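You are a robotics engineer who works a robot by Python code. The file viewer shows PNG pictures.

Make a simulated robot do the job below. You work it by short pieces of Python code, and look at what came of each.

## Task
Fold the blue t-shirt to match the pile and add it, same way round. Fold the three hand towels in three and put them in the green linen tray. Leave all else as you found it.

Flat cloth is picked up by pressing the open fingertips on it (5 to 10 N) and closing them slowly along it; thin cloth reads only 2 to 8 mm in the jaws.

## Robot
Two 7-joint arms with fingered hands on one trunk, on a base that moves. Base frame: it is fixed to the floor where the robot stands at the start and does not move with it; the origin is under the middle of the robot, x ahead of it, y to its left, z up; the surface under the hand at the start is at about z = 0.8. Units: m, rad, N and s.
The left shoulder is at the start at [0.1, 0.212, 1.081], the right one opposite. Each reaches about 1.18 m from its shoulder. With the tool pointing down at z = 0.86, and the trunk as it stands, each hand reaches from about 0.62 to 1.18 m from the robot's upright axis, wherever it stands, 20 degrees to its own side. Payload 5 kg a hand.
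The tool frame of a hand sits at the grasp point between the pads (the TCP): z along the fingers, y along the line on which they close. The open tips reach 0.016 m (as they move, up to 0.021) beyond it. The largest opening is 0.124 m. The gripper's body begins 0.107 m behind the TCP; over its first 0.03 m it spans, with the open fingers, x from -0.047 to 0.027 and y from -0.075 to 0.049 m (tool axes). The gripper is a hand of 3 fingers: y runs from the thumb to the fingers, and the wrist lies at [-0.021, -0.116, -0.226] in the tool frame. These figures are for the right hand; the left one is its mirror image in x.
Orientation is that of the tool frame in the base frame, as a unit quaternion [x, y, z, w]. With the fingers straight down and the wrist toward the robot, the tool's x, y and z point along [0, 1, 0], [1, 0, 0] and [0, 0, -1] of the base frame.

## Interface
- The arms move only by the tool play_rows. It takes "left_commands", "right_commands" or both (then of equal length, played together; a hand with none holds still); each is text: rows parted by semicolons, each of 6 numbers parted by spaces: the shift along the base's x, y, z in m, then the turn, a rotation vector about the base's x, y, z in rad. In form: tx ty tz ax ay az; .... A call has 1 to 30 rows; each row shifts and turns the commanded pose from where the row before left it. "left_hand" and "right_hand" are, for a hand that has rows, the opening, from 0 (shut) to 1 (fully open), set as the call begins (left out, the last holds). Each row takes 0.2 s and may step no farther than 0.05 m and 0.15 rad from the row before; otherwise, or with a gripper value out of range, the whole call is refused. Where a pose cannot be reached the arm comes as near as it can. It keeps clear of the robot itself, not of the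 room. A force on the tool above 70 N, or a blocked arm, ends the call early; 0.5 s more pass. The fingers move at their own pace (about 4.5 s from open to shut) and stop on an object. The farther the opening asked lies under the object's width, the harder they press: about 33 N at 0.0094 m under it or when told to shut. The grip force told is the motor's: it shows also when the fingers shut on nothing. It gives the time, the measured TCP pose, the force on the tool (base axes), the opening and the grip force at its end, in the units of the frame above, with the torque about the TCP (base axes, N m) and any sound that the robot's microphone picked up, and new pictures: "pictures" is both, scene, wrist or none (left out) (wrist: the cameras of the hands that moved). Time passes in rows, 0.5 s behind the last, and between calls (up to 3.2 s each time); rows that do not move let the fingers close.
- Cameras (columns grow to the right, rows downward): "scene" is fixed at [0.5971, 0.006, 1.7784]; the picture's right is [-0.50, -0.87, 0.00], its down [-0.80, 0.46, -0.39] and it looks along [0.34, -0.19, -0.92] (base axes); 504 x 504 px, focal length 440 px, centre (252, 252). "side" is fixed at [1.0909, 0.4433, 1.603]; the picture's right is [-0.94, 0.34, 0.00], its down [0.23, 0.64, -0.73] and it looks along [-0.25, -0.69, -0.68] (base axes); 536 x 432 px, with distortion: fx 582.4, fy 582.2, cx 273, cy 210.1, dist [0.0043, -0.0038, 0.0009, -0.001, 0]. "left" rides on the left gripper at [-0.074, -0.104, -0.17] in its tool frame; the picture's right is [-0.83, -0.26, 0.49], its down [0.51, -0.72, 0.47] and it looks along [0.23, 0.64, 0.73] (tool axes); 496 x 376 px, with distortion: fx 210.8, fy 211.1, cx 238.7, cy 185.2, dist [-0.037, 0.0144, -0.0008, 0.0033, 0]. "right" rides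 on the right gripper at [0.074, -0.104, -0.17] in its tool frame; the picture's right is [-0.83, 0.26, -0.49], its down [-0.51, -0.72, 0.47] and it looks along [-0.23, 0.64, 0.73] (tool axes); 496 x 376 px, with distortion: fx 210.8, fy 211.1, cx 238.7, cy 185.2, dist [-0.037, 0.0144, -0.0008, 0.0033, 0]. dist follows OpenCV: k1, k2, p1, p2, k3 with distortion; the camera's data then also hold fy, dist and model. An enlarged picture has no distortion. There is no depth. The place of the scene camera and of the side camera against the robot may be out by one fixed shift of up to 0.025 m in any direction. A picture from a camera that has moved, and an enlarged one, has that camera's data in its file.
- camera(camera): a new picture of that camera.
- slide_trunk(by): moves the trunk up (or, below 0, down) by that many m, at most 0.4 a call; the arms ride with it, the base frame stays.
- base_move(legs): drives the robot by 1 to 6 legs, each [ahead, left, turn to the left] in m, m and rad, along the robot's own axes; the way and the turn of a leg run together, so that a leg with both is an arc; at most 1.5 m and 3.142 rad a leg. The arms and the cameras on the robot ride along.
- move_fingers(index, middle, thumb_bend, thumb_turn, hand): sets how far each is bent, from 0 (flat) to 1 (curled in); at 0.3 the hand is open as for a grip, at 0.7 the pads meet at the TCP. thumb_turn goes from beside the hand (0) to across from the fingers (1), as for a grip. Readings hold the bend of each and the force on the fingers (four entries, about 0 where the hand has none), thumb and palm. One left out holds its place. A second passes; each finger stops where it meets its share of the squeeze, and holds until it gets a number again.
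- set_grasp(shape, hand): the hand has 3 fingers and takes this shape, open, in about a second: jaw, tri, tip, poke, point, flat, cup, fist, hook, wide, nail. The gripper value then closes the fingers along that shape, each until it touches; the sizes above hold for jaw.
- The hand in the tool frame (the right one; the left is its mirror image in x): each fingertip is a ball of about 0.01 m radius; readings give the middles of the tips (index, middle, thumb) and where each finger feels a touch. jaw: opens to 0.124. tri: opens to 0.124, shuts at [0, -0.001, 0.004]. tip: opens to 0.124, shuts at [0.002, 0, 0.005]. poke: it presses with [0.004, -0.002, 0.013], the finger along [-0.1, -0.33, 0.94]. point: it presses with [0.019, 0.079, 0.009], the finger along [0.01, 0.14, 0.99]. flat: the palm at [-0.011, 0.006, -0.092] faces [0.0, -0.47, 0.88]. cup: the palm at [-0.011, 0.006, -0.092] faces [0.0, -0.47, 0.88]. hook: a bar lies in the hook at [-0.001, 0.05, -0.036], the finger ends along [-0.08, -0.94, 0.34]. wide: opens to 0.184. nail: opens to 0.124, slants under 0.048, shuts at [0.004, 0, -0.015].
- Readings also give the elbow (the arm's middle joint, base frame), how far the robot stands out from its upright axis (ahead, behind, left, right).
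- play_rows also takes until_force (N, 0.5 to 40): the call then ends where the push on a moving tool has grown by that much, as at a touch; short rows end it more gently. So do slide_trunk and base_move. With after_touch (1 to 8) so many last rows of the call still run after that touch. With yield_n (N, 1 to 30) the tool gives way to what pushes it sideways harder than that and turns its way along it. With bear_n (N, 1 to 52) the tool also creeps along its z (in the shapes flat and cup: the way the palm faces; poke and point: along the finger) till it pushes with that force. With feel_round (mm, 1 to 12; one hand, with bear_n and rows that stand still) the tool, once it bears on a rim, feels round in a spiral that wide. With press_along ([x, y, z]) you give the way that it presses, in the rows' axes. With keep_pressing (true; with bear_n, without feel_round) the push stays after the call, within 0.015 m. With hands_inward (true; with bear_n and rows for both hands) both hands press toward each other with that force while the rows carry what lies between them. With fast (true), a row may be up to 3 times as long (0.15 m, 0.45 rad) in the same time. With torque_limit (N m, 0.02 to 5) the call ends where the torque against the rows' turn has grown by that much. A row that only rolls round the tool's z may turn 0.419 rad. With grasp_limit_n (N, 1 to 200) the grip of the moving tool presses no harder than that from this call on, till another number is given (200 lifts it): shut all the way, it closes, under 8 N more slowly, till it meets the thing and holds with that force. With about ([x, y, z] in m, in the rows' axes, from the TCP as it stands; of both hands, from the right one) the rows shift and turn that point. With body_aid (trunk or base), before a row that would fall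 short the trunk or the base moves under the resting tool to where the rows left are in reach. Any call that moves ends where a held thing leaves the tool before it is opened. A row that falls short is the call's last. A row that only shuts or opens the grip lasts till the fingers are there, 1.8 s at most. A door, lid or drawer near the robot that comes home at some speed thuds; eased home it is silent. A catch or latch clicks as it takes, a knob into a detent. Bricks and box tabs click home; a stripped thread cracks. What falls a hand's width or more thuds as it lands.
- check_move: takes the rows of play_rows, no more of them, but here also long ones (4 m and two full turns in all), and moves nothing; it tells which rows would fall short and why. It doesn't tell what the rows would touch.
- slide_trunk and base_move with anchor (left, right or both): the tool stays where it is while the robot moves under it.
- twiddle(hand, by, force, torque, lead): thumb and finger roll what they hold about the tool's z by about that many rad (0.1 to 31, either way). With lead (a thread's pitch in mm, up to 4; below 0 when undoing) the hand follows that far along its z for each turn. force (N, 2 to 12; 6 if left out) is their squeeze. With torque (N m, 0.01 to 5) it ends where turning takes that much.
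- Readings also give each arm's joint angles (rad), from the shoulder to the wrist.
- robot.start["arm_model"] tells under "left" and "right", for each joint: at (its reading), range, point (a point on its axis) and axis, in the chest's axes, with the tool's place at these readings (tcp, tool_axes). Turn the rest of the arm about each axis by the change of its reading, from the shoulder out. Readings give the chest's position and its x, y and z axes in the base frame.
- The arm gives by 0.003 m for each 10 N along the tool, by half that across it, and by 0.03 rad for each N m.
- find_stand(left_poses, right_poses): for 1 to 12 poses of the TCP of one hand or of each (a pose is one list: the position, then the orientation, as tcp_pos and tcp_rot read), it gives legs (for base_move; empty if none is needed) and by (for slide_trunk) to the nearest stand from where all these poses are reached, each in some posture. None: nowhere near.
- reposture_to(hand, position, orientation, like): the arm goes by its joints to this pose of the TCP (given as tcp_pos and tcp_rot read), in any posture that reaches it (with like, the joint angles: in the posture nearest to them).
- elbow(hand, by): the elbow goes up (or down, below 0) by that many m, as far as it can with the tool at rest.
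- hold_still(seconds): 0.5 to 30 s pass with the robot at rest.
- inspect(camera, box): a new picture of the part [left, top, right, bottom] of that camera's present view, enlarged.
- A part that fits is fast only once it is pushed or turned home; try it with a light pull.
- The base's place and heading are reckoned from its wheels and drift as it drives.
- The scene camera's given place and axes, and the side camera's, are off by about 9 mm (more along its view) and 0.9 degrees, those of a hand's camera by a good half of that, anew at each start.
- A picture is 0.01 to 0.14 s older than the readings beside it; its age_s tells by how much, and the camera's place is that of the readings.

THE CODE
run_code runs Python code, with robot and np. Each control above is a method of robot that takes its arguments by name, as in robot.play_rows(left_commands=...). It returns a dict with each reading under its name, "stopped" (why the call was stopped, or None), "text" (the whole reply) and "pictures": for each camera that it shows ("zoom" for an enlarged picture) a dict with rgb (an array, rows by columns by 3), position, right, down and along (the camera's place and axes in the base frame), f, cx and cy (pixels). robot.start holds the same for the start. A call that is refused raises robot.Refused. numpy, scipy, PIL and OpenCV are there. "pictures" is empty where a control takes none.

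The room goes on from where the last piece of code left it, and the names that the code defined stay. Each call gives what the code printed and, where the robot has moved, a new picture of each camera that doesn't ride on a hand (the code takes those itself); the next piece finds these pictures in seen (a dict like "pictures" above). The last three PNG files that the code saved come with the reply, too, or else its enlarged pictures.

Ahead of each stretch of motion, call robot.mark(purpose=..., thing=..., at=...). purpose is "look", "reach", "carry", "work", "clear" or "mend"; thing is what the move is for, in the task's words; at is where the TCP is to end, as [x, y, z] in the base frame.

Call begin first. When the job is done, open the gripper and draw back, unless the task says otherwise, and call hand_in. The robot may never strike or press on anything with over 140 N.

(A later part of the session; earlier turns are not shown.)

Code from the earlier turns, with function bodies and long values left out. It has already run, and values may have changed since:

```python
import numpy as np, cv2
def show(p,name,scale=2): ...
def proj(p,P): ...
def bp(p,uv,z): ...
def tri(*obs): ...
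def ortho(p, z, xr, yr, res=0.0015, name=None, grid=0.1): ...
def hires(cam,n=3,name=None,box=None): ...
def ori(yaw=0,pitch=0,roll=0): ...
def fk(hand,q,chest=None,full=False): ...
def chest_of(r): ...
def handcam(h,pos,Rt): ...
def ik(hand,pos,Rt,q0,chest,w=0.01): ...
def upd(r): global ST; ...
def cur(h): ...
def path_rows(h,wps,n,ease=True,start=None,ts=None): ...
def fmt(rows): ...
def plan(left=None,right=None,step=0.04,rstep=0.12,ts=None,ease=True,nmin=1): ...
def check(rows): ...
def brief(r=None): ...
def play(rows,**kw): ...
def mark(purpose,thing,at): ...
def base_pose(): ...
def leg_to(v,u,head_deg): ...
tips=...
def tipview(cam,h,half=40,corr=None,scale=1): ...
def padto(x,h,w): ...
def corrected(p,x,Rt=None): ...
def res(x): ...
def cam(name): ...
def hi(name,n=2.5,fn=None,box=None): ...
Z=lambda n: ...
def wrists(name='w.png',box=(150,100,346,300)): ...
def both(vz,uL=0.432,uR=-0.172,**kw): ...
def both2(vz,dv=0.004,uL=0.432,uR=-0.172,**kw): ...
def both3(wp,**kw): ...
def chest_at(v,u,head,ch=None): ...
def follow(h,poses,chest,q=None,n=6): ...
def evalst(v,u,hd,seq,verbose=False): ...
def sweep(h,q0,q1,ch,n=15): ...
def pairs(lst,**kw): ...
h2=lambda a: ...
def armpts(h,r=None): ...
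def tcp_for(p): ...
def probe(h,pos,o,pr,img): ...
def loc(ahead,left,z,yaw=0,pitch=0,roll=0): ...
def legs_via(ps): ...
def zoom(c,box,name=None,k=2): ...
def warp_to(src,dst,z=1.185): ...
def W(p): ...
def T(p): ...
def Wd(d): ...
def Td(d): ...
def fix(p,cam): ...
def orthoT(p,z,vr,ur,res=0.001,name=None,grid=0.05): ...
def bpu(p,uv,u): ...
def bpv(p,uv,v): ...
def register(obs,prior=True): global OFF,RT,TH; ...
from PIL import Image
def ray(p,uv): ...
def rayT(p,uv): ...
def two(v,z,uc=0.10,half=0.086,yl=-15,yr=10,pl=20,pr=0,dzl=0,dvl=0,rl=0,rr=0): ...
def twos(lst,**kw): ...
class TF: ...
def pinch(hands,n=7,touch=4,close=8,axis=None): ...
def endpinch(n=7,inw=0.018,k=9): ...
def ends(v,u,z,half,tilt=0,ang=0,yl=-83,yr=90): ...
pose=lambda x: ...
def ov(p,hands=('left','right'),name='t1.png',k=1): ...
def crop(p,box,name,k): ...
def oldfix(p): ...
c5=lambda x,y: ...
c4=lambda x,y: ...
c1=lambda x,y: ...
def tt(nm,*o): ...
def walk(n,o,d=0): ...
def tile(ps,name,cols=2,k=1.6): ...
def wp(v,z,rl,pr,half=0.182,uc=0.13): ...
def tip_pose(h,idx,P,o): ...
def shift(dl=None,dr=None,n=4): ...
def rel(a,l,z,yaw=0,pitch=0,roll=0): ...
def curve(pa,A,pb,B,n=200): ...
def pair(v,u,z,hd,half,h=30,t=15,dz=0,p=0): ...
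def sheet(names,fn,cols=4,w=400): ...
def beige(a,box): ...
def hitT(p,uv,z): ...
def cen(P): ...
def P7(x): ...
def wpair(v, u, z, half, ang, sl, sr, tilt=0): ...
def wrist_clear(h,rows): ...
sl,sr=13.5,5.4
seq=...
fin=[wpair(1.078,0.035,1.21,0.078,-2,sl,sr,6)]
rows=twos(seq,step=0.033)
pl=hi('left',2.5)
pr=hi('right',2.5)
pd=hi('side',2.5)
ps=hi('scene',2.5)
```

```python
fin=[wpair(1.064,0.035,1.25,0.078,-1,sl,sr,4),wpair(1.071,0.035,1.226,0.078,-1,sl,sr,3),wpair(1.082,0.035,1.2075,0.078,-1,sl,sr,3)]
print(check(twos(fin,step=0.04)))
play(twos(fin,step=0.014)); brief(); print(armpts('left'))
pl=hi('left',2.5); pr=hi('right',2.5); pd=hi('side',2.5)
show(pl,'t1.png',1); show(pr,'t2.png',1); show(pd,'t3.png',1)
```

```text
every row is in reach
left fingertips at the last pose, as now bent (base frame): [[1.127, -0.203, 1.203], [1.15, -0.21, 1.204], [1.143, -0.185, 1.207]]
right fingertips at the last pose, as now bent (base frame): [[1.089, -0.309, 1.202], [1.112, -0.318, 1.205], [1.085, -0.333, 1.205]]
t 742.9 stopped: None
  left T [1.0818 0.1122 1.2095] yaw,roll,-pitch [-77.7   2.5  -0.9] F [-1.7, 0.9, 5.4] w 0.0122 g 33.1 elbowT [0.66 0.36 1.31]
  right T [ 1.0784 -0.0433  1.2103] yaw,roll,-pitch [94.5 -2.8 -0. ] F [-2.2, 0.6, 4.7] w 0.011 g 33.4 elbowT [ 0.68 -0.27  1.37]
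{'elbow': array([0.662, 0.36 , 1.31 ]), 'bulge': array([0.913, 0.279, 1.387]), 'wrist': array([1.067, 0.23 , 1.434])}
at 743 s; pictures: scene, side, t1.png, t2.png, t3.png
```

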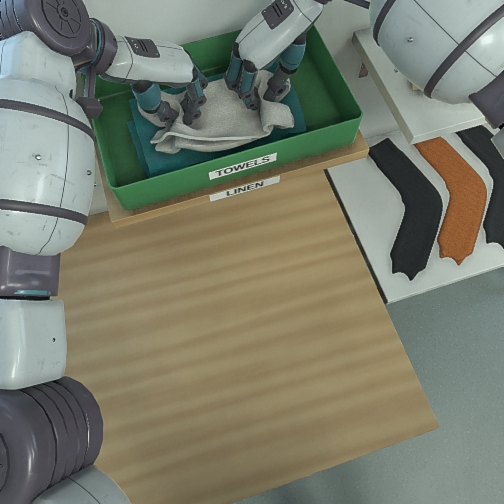

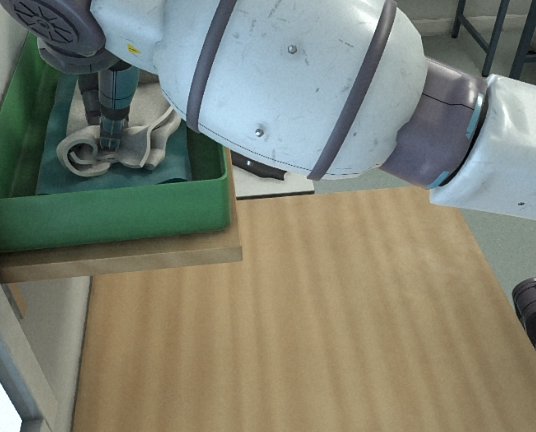

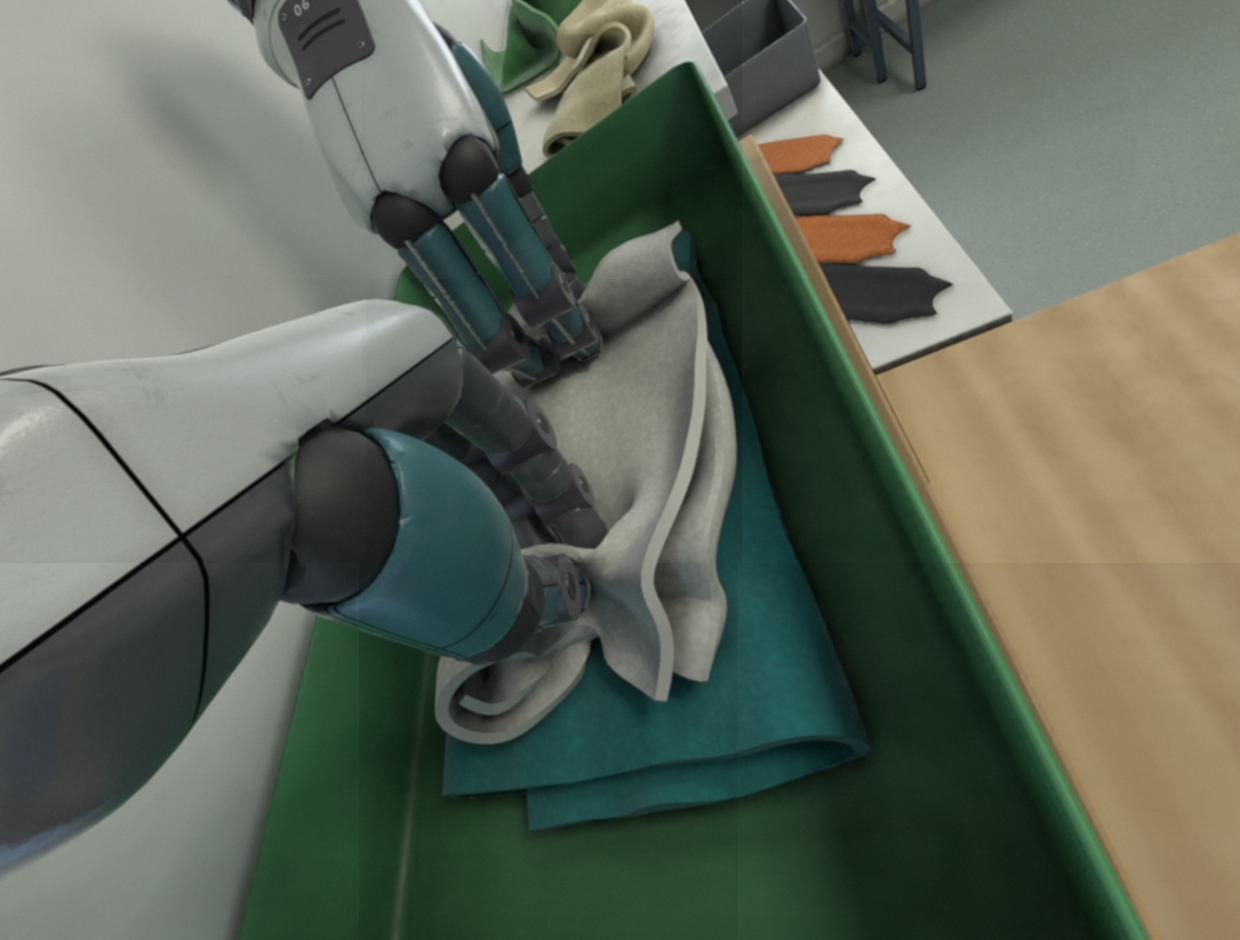

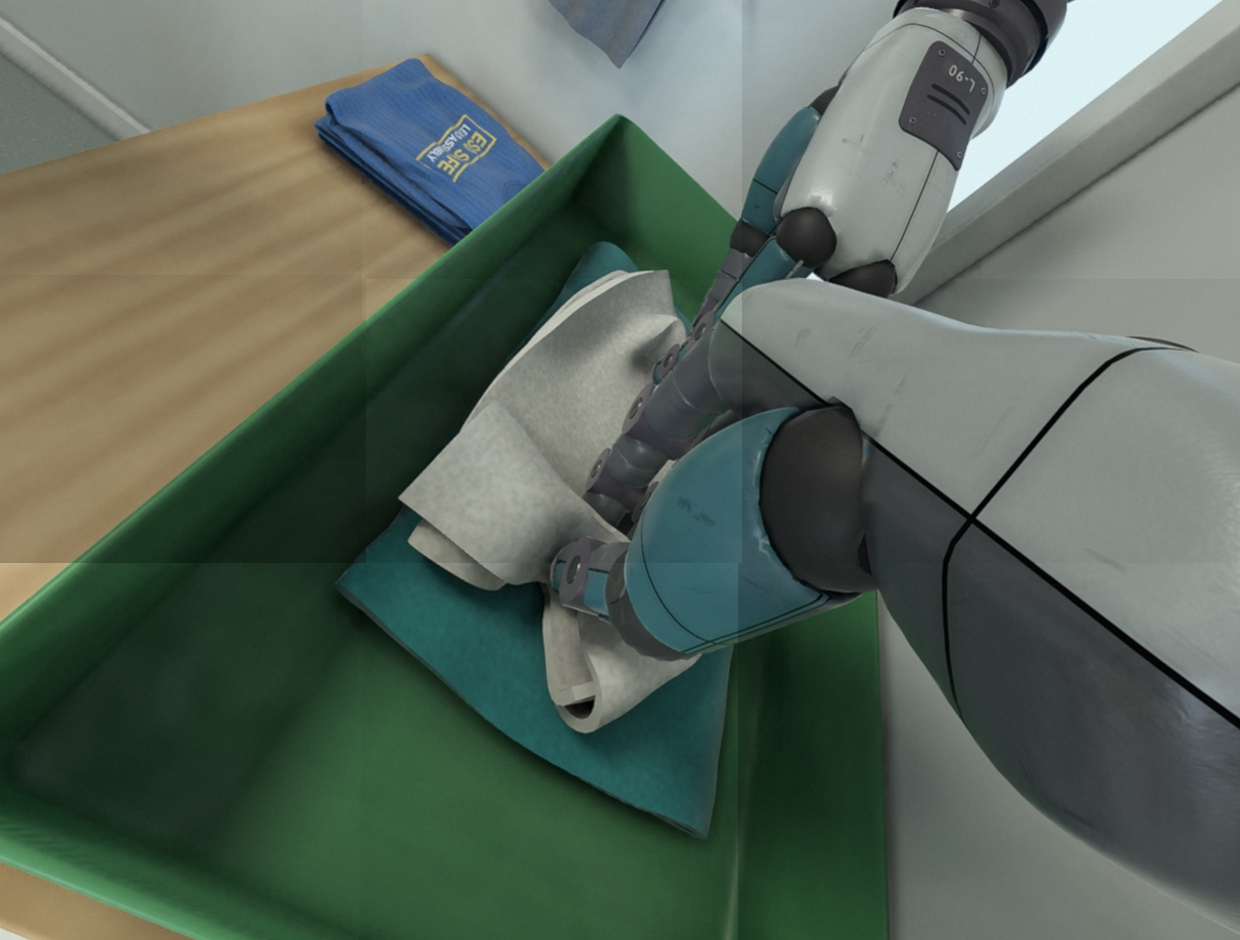

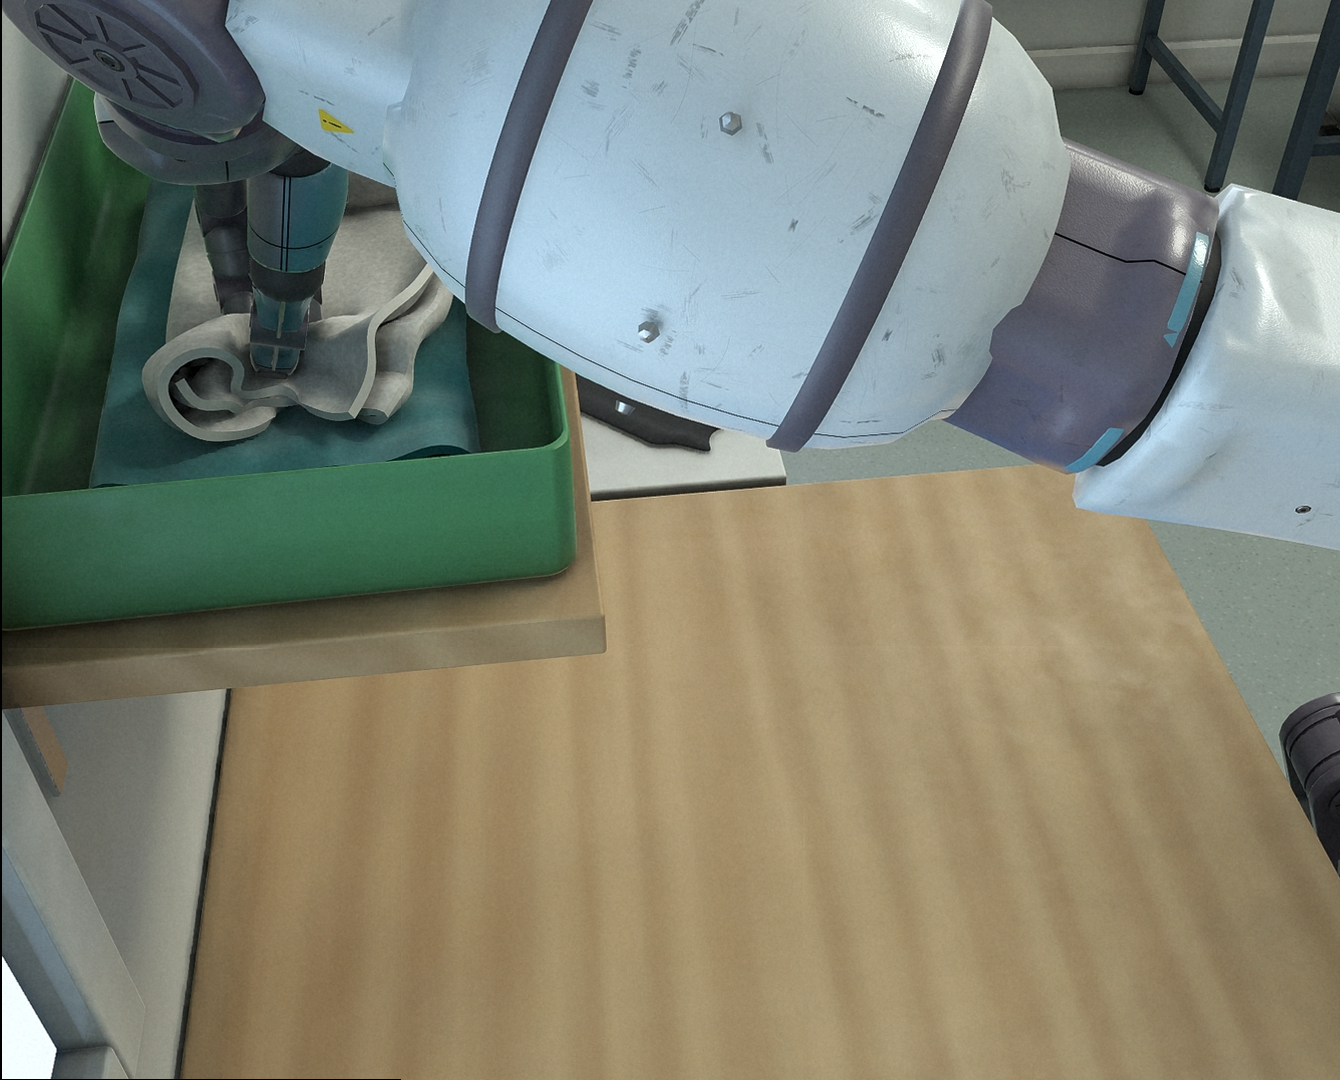

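```python
mark('clear','white hand towel',wpair(1.08,0.035,1.27,0.1,-1,sl,sr,3)[1][0])
a=wpair(1.081,0.035,1.212,0.082,-1,sl,sr,3); b=wpair(1.081,0.035,1.2105,0.096,-1,sl-4,sr-2,3)
rows=plan(left=[a[0],b[0]],right=[a[1],b[1]],nmin=9,ease=False)
play(rows,left_hand=0.44,right_hand=0.44); brief()
pl=hi('left',2.5); pr=hi('right',2.5); pd=hi('side',2.5)
show(pl,'t1.png',1); show(pr,'t2.png',1); show(pd,'t3.png',1)
```

```text
t 745.2 stopped: None
  left T [1.084  0.1302 1.21  ] yaw,roll,-pitch [-81.5   3.2  -0.5] F [-0.9, -3.5, 2.3] w 0.0555 g 0.0 elbowT [0.66 0.36 1.31]
  right T [ 1.081  -0.0597  1.2095] yaw,roll,-pitch [92.6 -3.  -0.1] F [0.3, 2.7, 2.8] w 0.0395 g 1.3 elbowT [ 0.67 -0.29  1.37]
at 745 s; pictures: scene, side, t1.png, t2.png, t3.png
```

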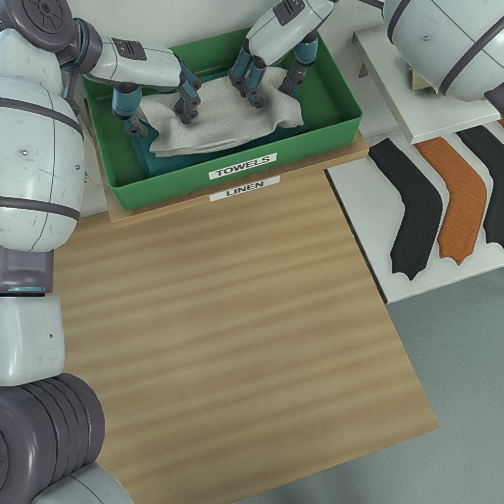

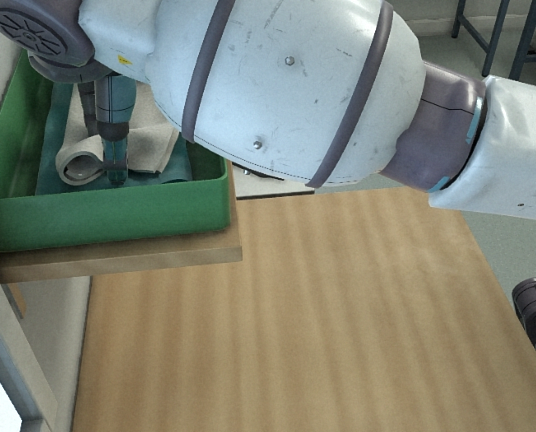

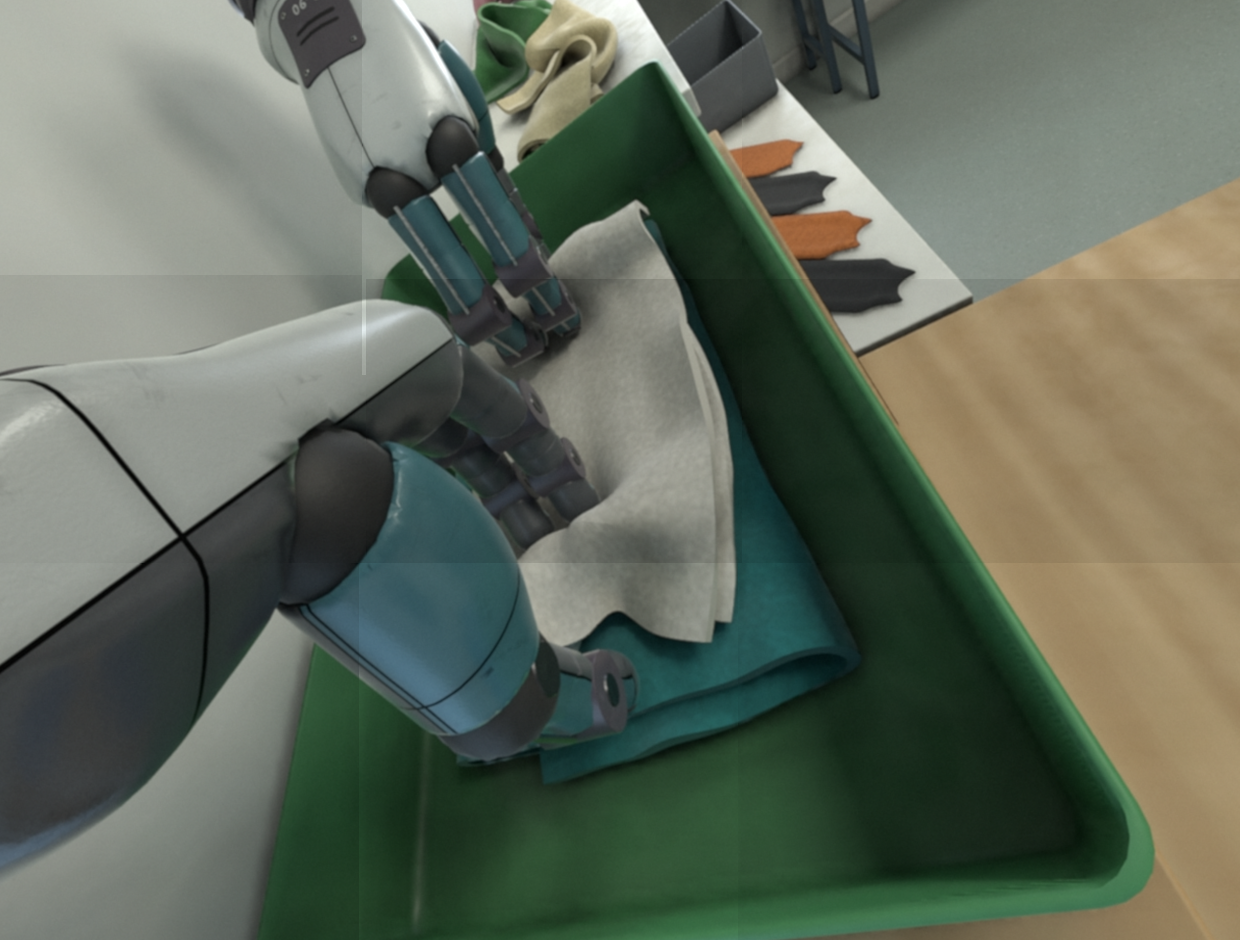

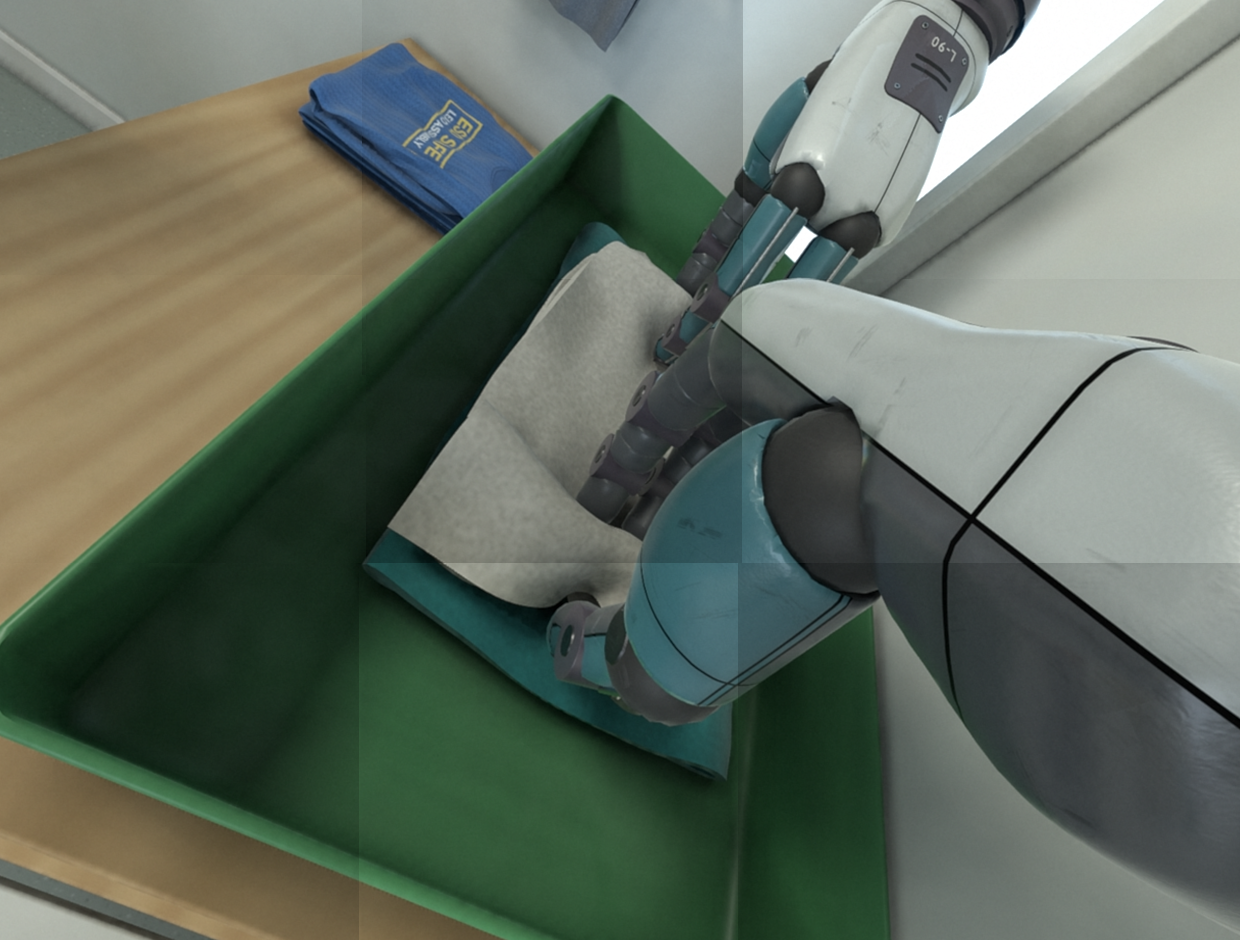

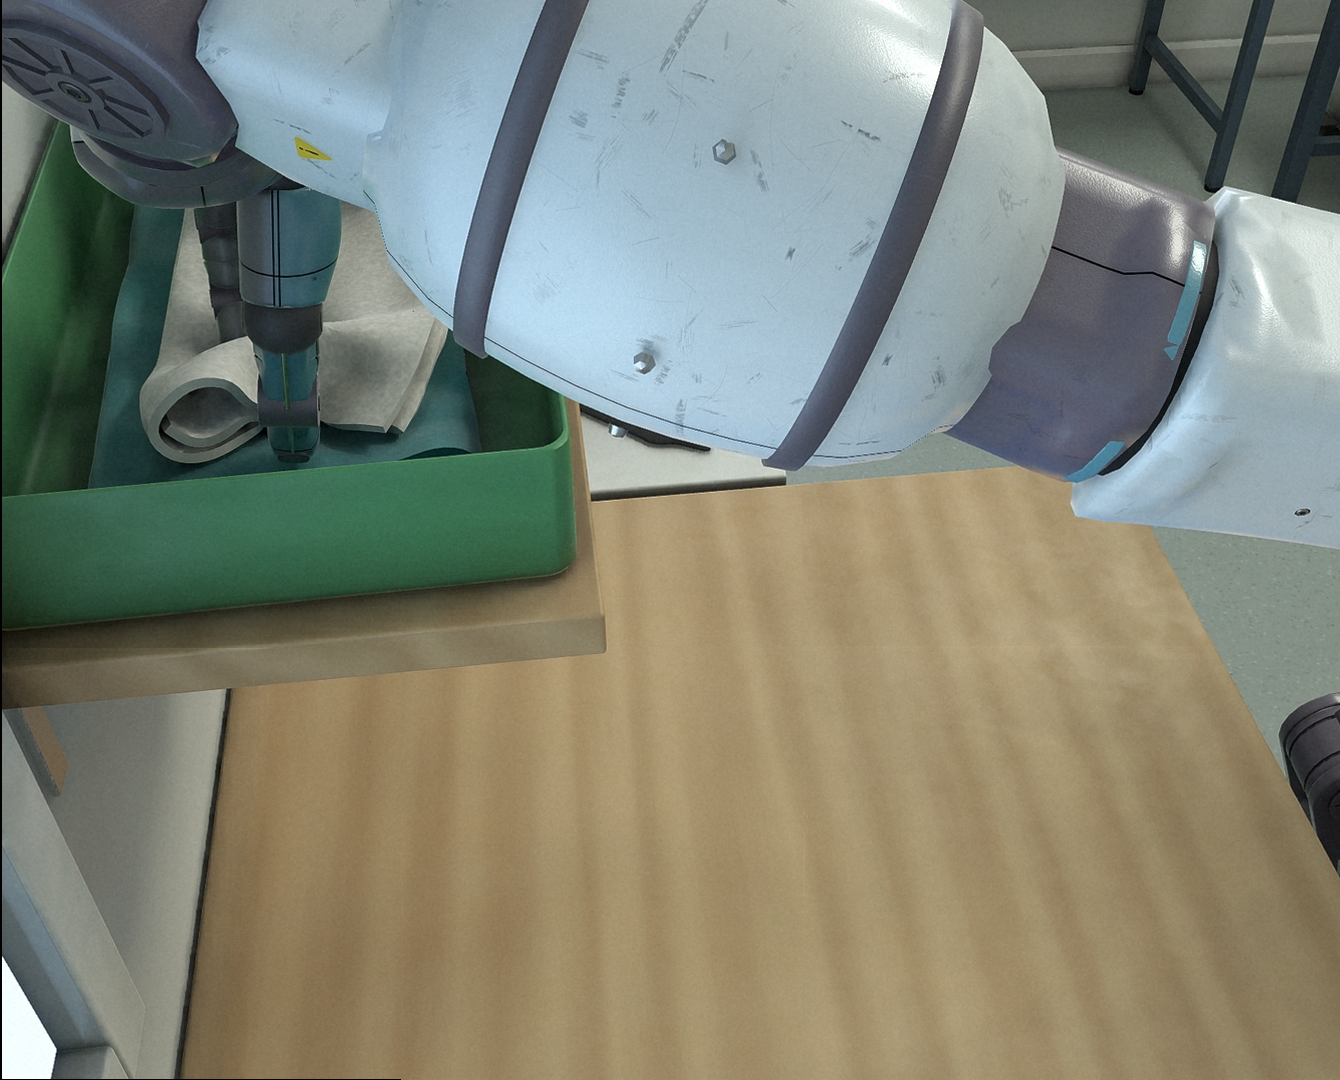

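```python
a=wpair(1.082,0.035,1.214,0.102,-1,sl-6,sr-3,3); b=wpair(1.083,0.035,1.2145,0.118,-1,sl-8,sr-4,3)
rows=plan(left=[a[0],b[0]],right=[a[1],b[1]],step=0.005)
mark('work','white hand towel',b[1][0])
play(rows,left_hand=0.42,right_hand=0.42); brief()
for h in('left','right'): print(h,T(tips(h)).round(4))
pl=hi('left',2.5); pr=hi('right',2.5); pd=hi('side',2.5)
show(pl,'t1.png',1); show(pr,'t2.png',1); z=zoom('scene',(100,40,340,200),'t3.png')
```

```text
t 747.6 stopped: None
  left T [1.0854 0.1521 1.215 ] yaw,roll,-pitch [-85.9   3.1  -0.4] F [-0.8, -4.6, 3.9] w 0.0524 g 0.1 elbowT [0.67 0.35 1.32]
  right T [ 1.0803 -0.0831  1.2149] yaw,roll,-pitch [90.4 -2.8  0.1] F [0.7, 4.6, 2.9] w 0.0513 g 0.0 elbowT [ 0.67 -0.31  1.37]
left [[1.079  0.1154 1.2097]
 [1.1026 0.118  1.2108]
 [1.0833 0.1893 1.211 ]]
right [[ 1.0712 -0.0482  1.2095]
 [ 1.0961 -0.0482  1.2111]
 [ 1.0803 -0.1205  1.2112]]
at 748 s; pictures: scene, side, t1.png, t2.png, t3.png
```

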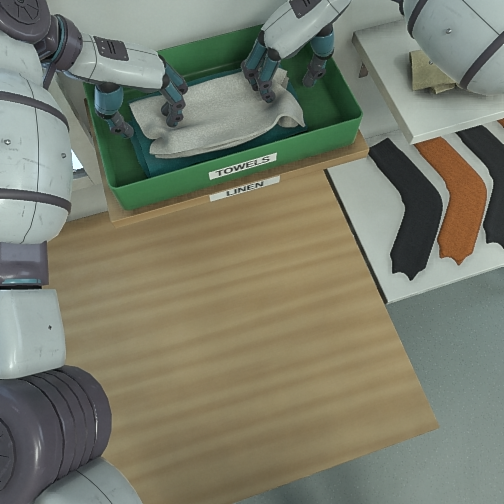

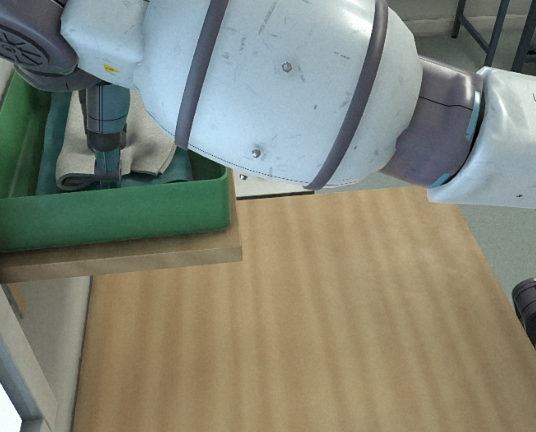

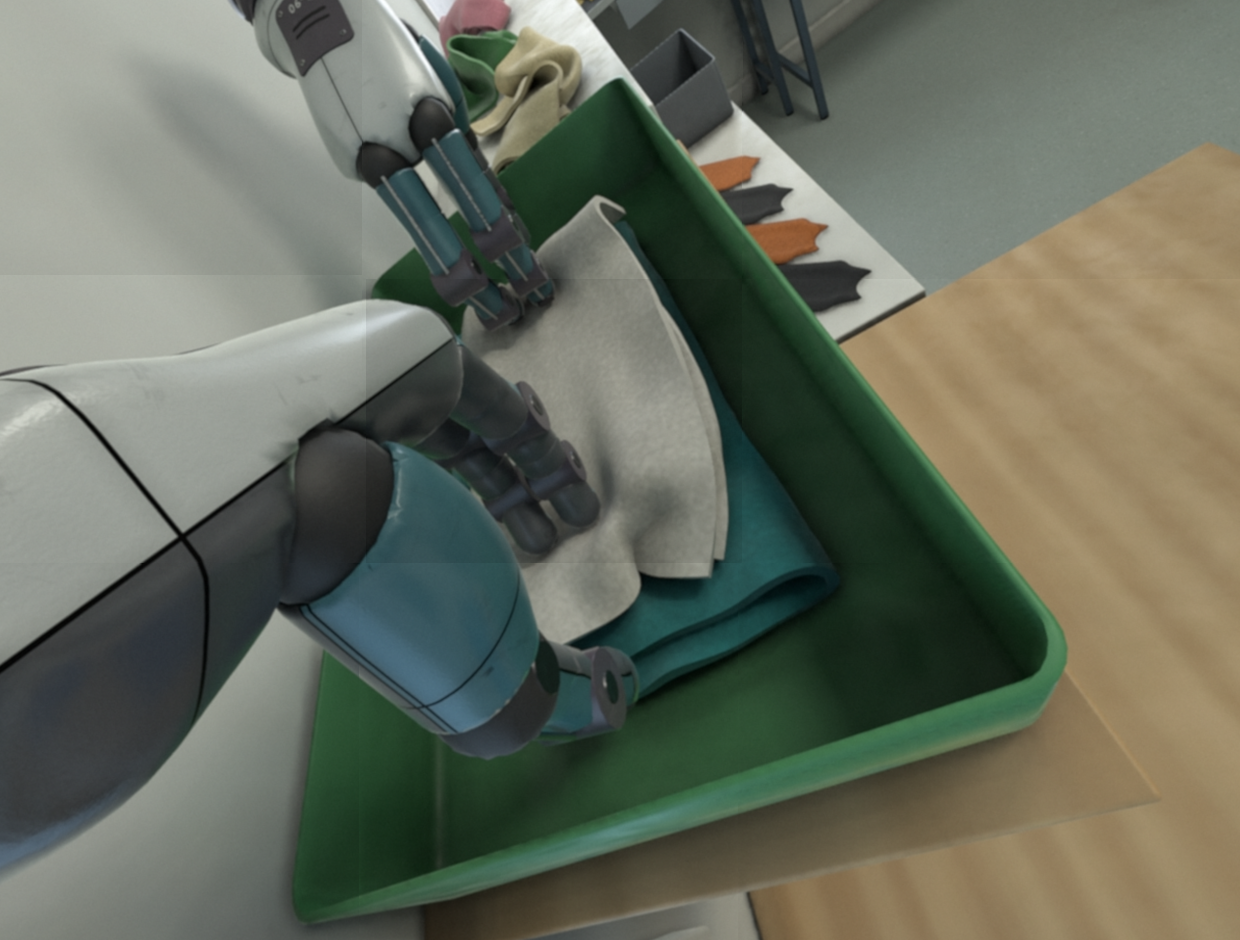

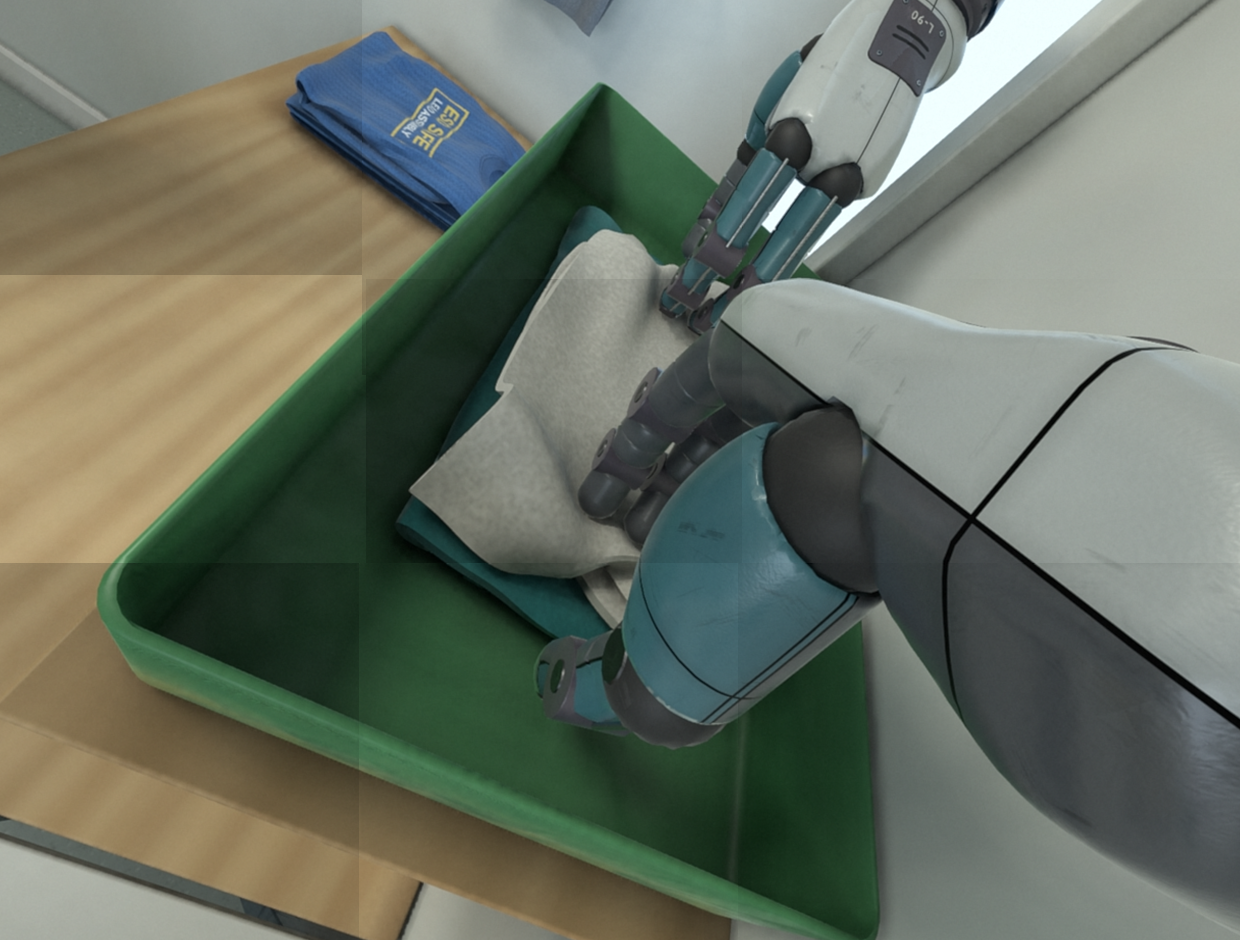

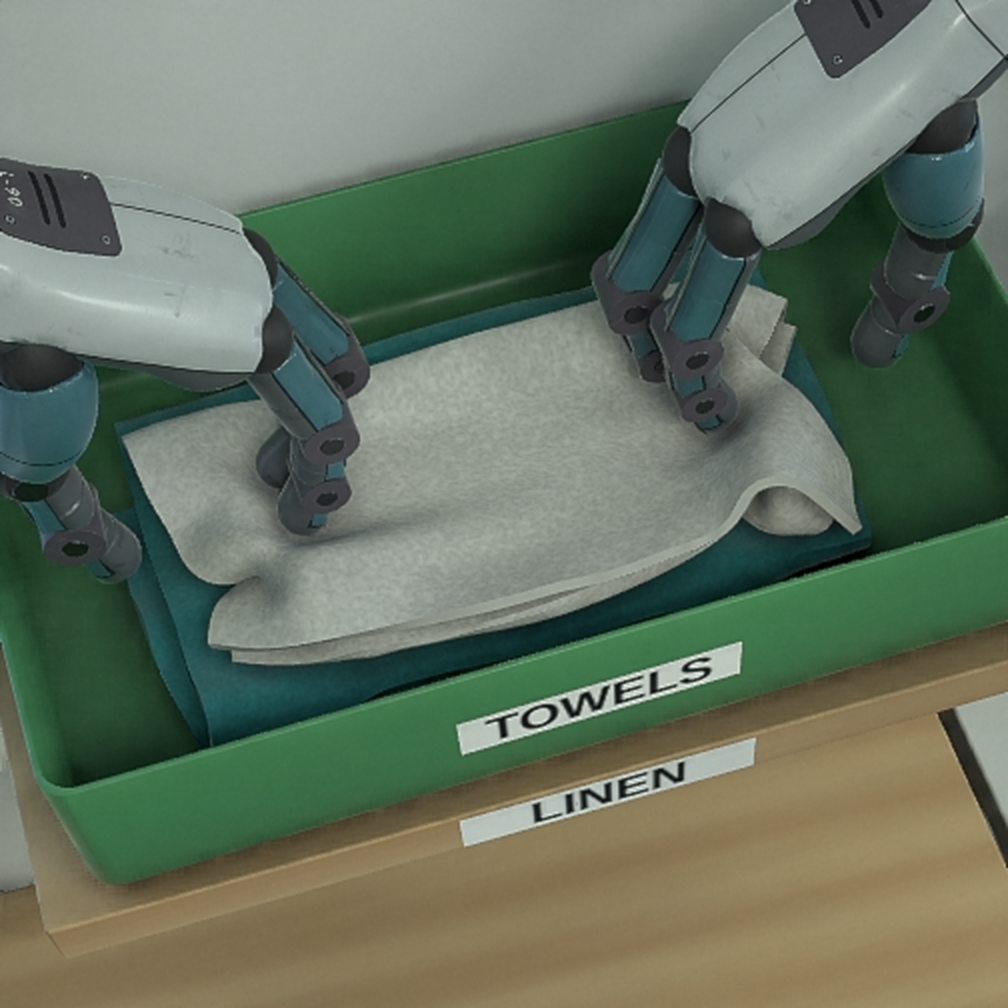

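```python
a=wpair(1.083,0.035,1.225,0.118,-1,sl-8,sr-4,3); b=wpair(1.075,0.035,1.275,0.122,-1,sl-8,sr-4,3)
rows=plan(left=[a[0],b[0]],right=[a[1],b[1]],step=0.014)
mark('clear','white hand towel',b[1][0])
play(rows); brief()
pl=hi('left',2.5); pr=hi('right',2.5); pd=hi('side',2.5); ps=hi('scene',2.5)
show(pl,'t1.png',1); show(pr,'t2.png',1); z=zoom('scene',(100,40,340,200),'t3.png')
```

```text
t 749.5 stopped: None
  left T [1.0782 0.1596 1.2729] yaw,roll,-pitch [-85.4   2.9   0.3] F [-0.1, 0.1, 0.9] w 0.0524 g 0.0 elbowT [0.67 0.34 1.35]
  right T [ 1.0734 -0.0883  1.2736] yaw,roll,-pitch [90.3 -3.3  0.3] F [-0.7, 0.3, 0.2] w 0.0513 g 0.2 elbowT [ 0.66 -0.31  1.4 ]
at 750 s; pictures: scene, side, t1.png, t2.png, t3.png
```

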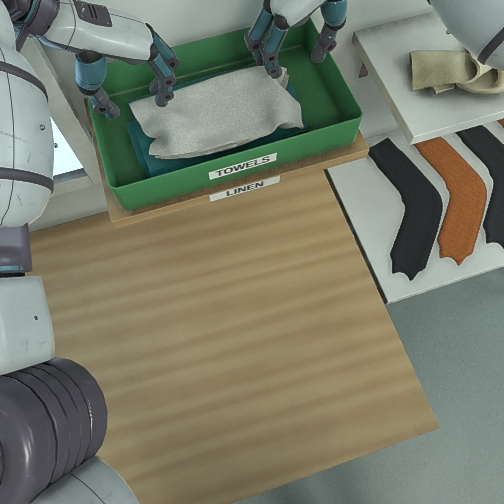

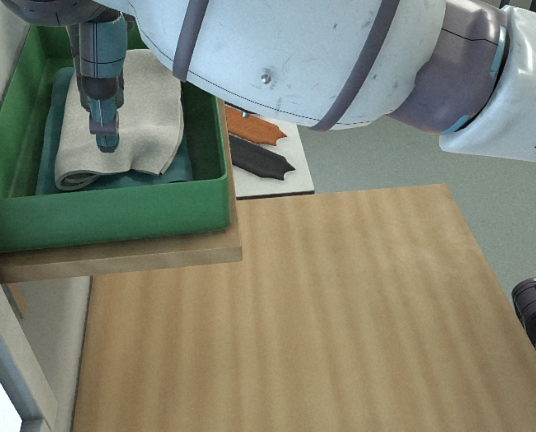

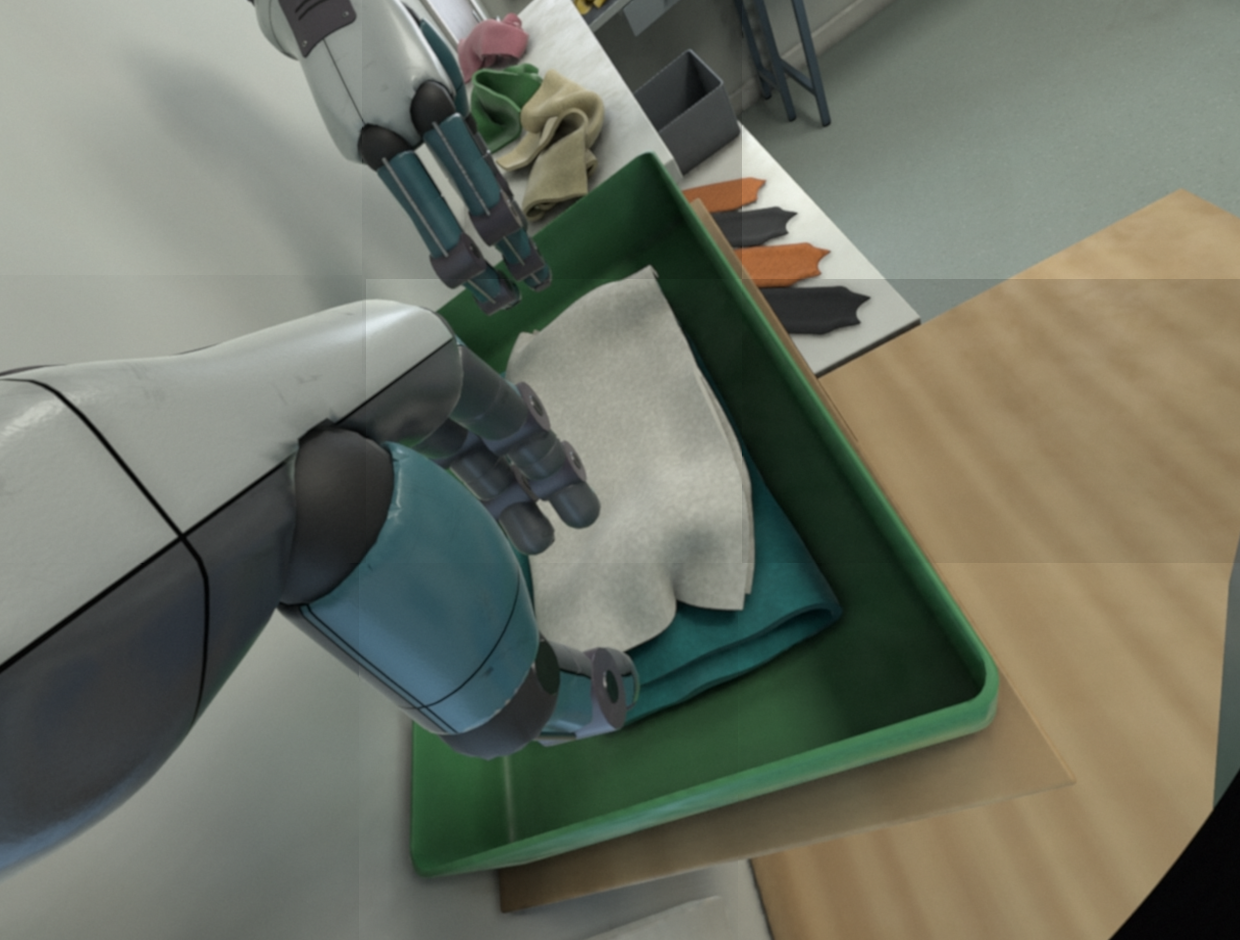

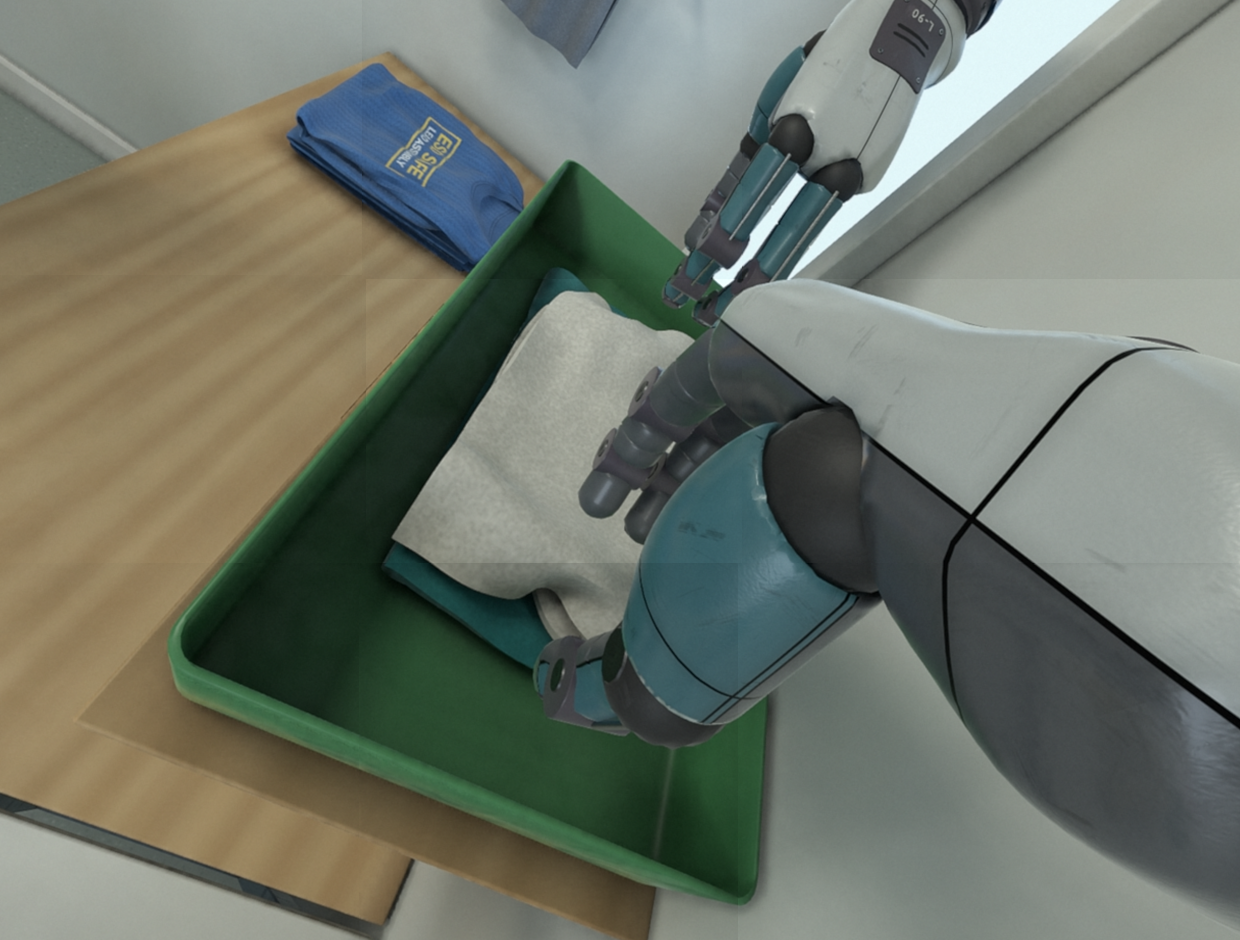

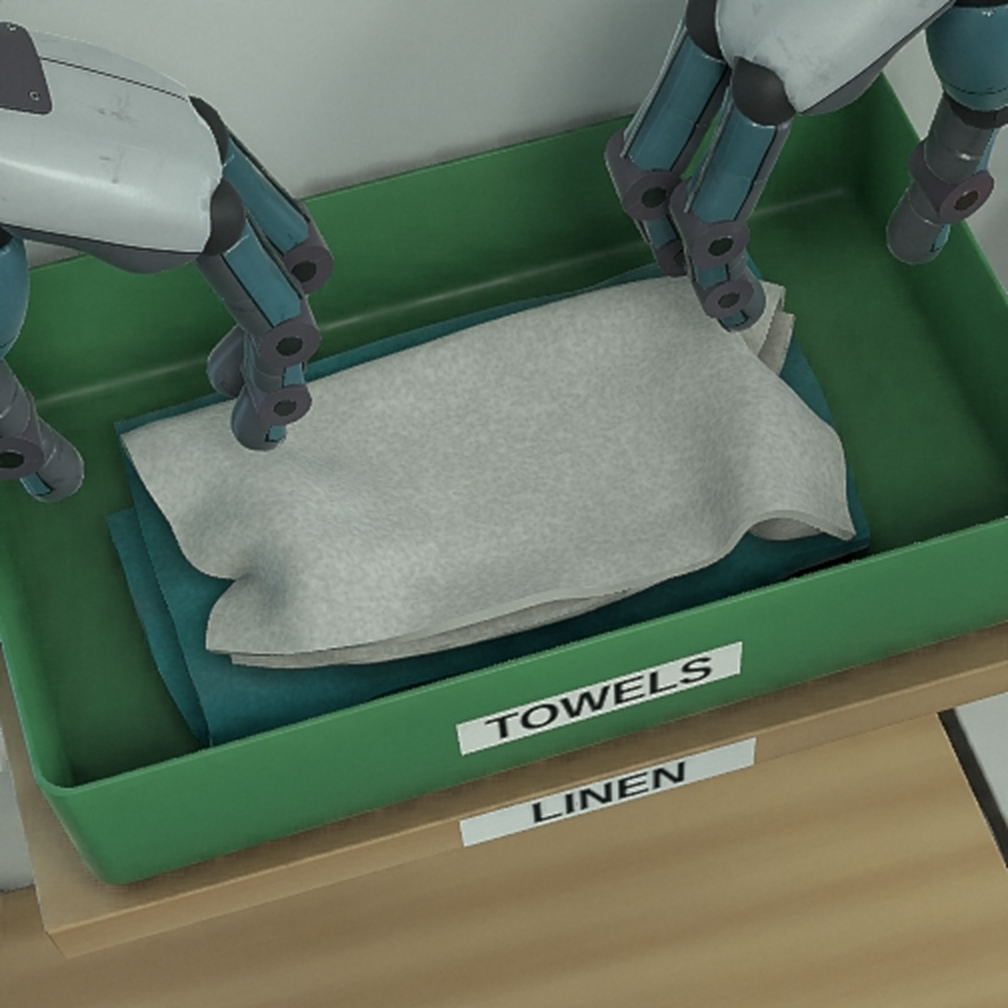

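```python
a=orthoT(ps,1.2,(0.97,1.19),(-0.14,0.21),0.0005)
b=orthoT(pd,1.2,(0.97,1.19),(-0.14,0.21),0.0005)
c=orthoT(pl,1.2,(0.97,1.19),(-0.14,0.21),0.0005)
d=orthoT(pr,1.2,(0.97,1.19),(-0.14,0.21),0.0005)
Image.fromarray(np.vstack([np.hstack([a,b]),np.hstack([c,d])])).save('t1.png')
zd=zoom('side',(25,30,215,210),'t2.png')
zr=zoom('right',(140,150,290,290),'t3.png')
```

```text
at 750 s; pictures: t1.png, t2.png, t3.png
```

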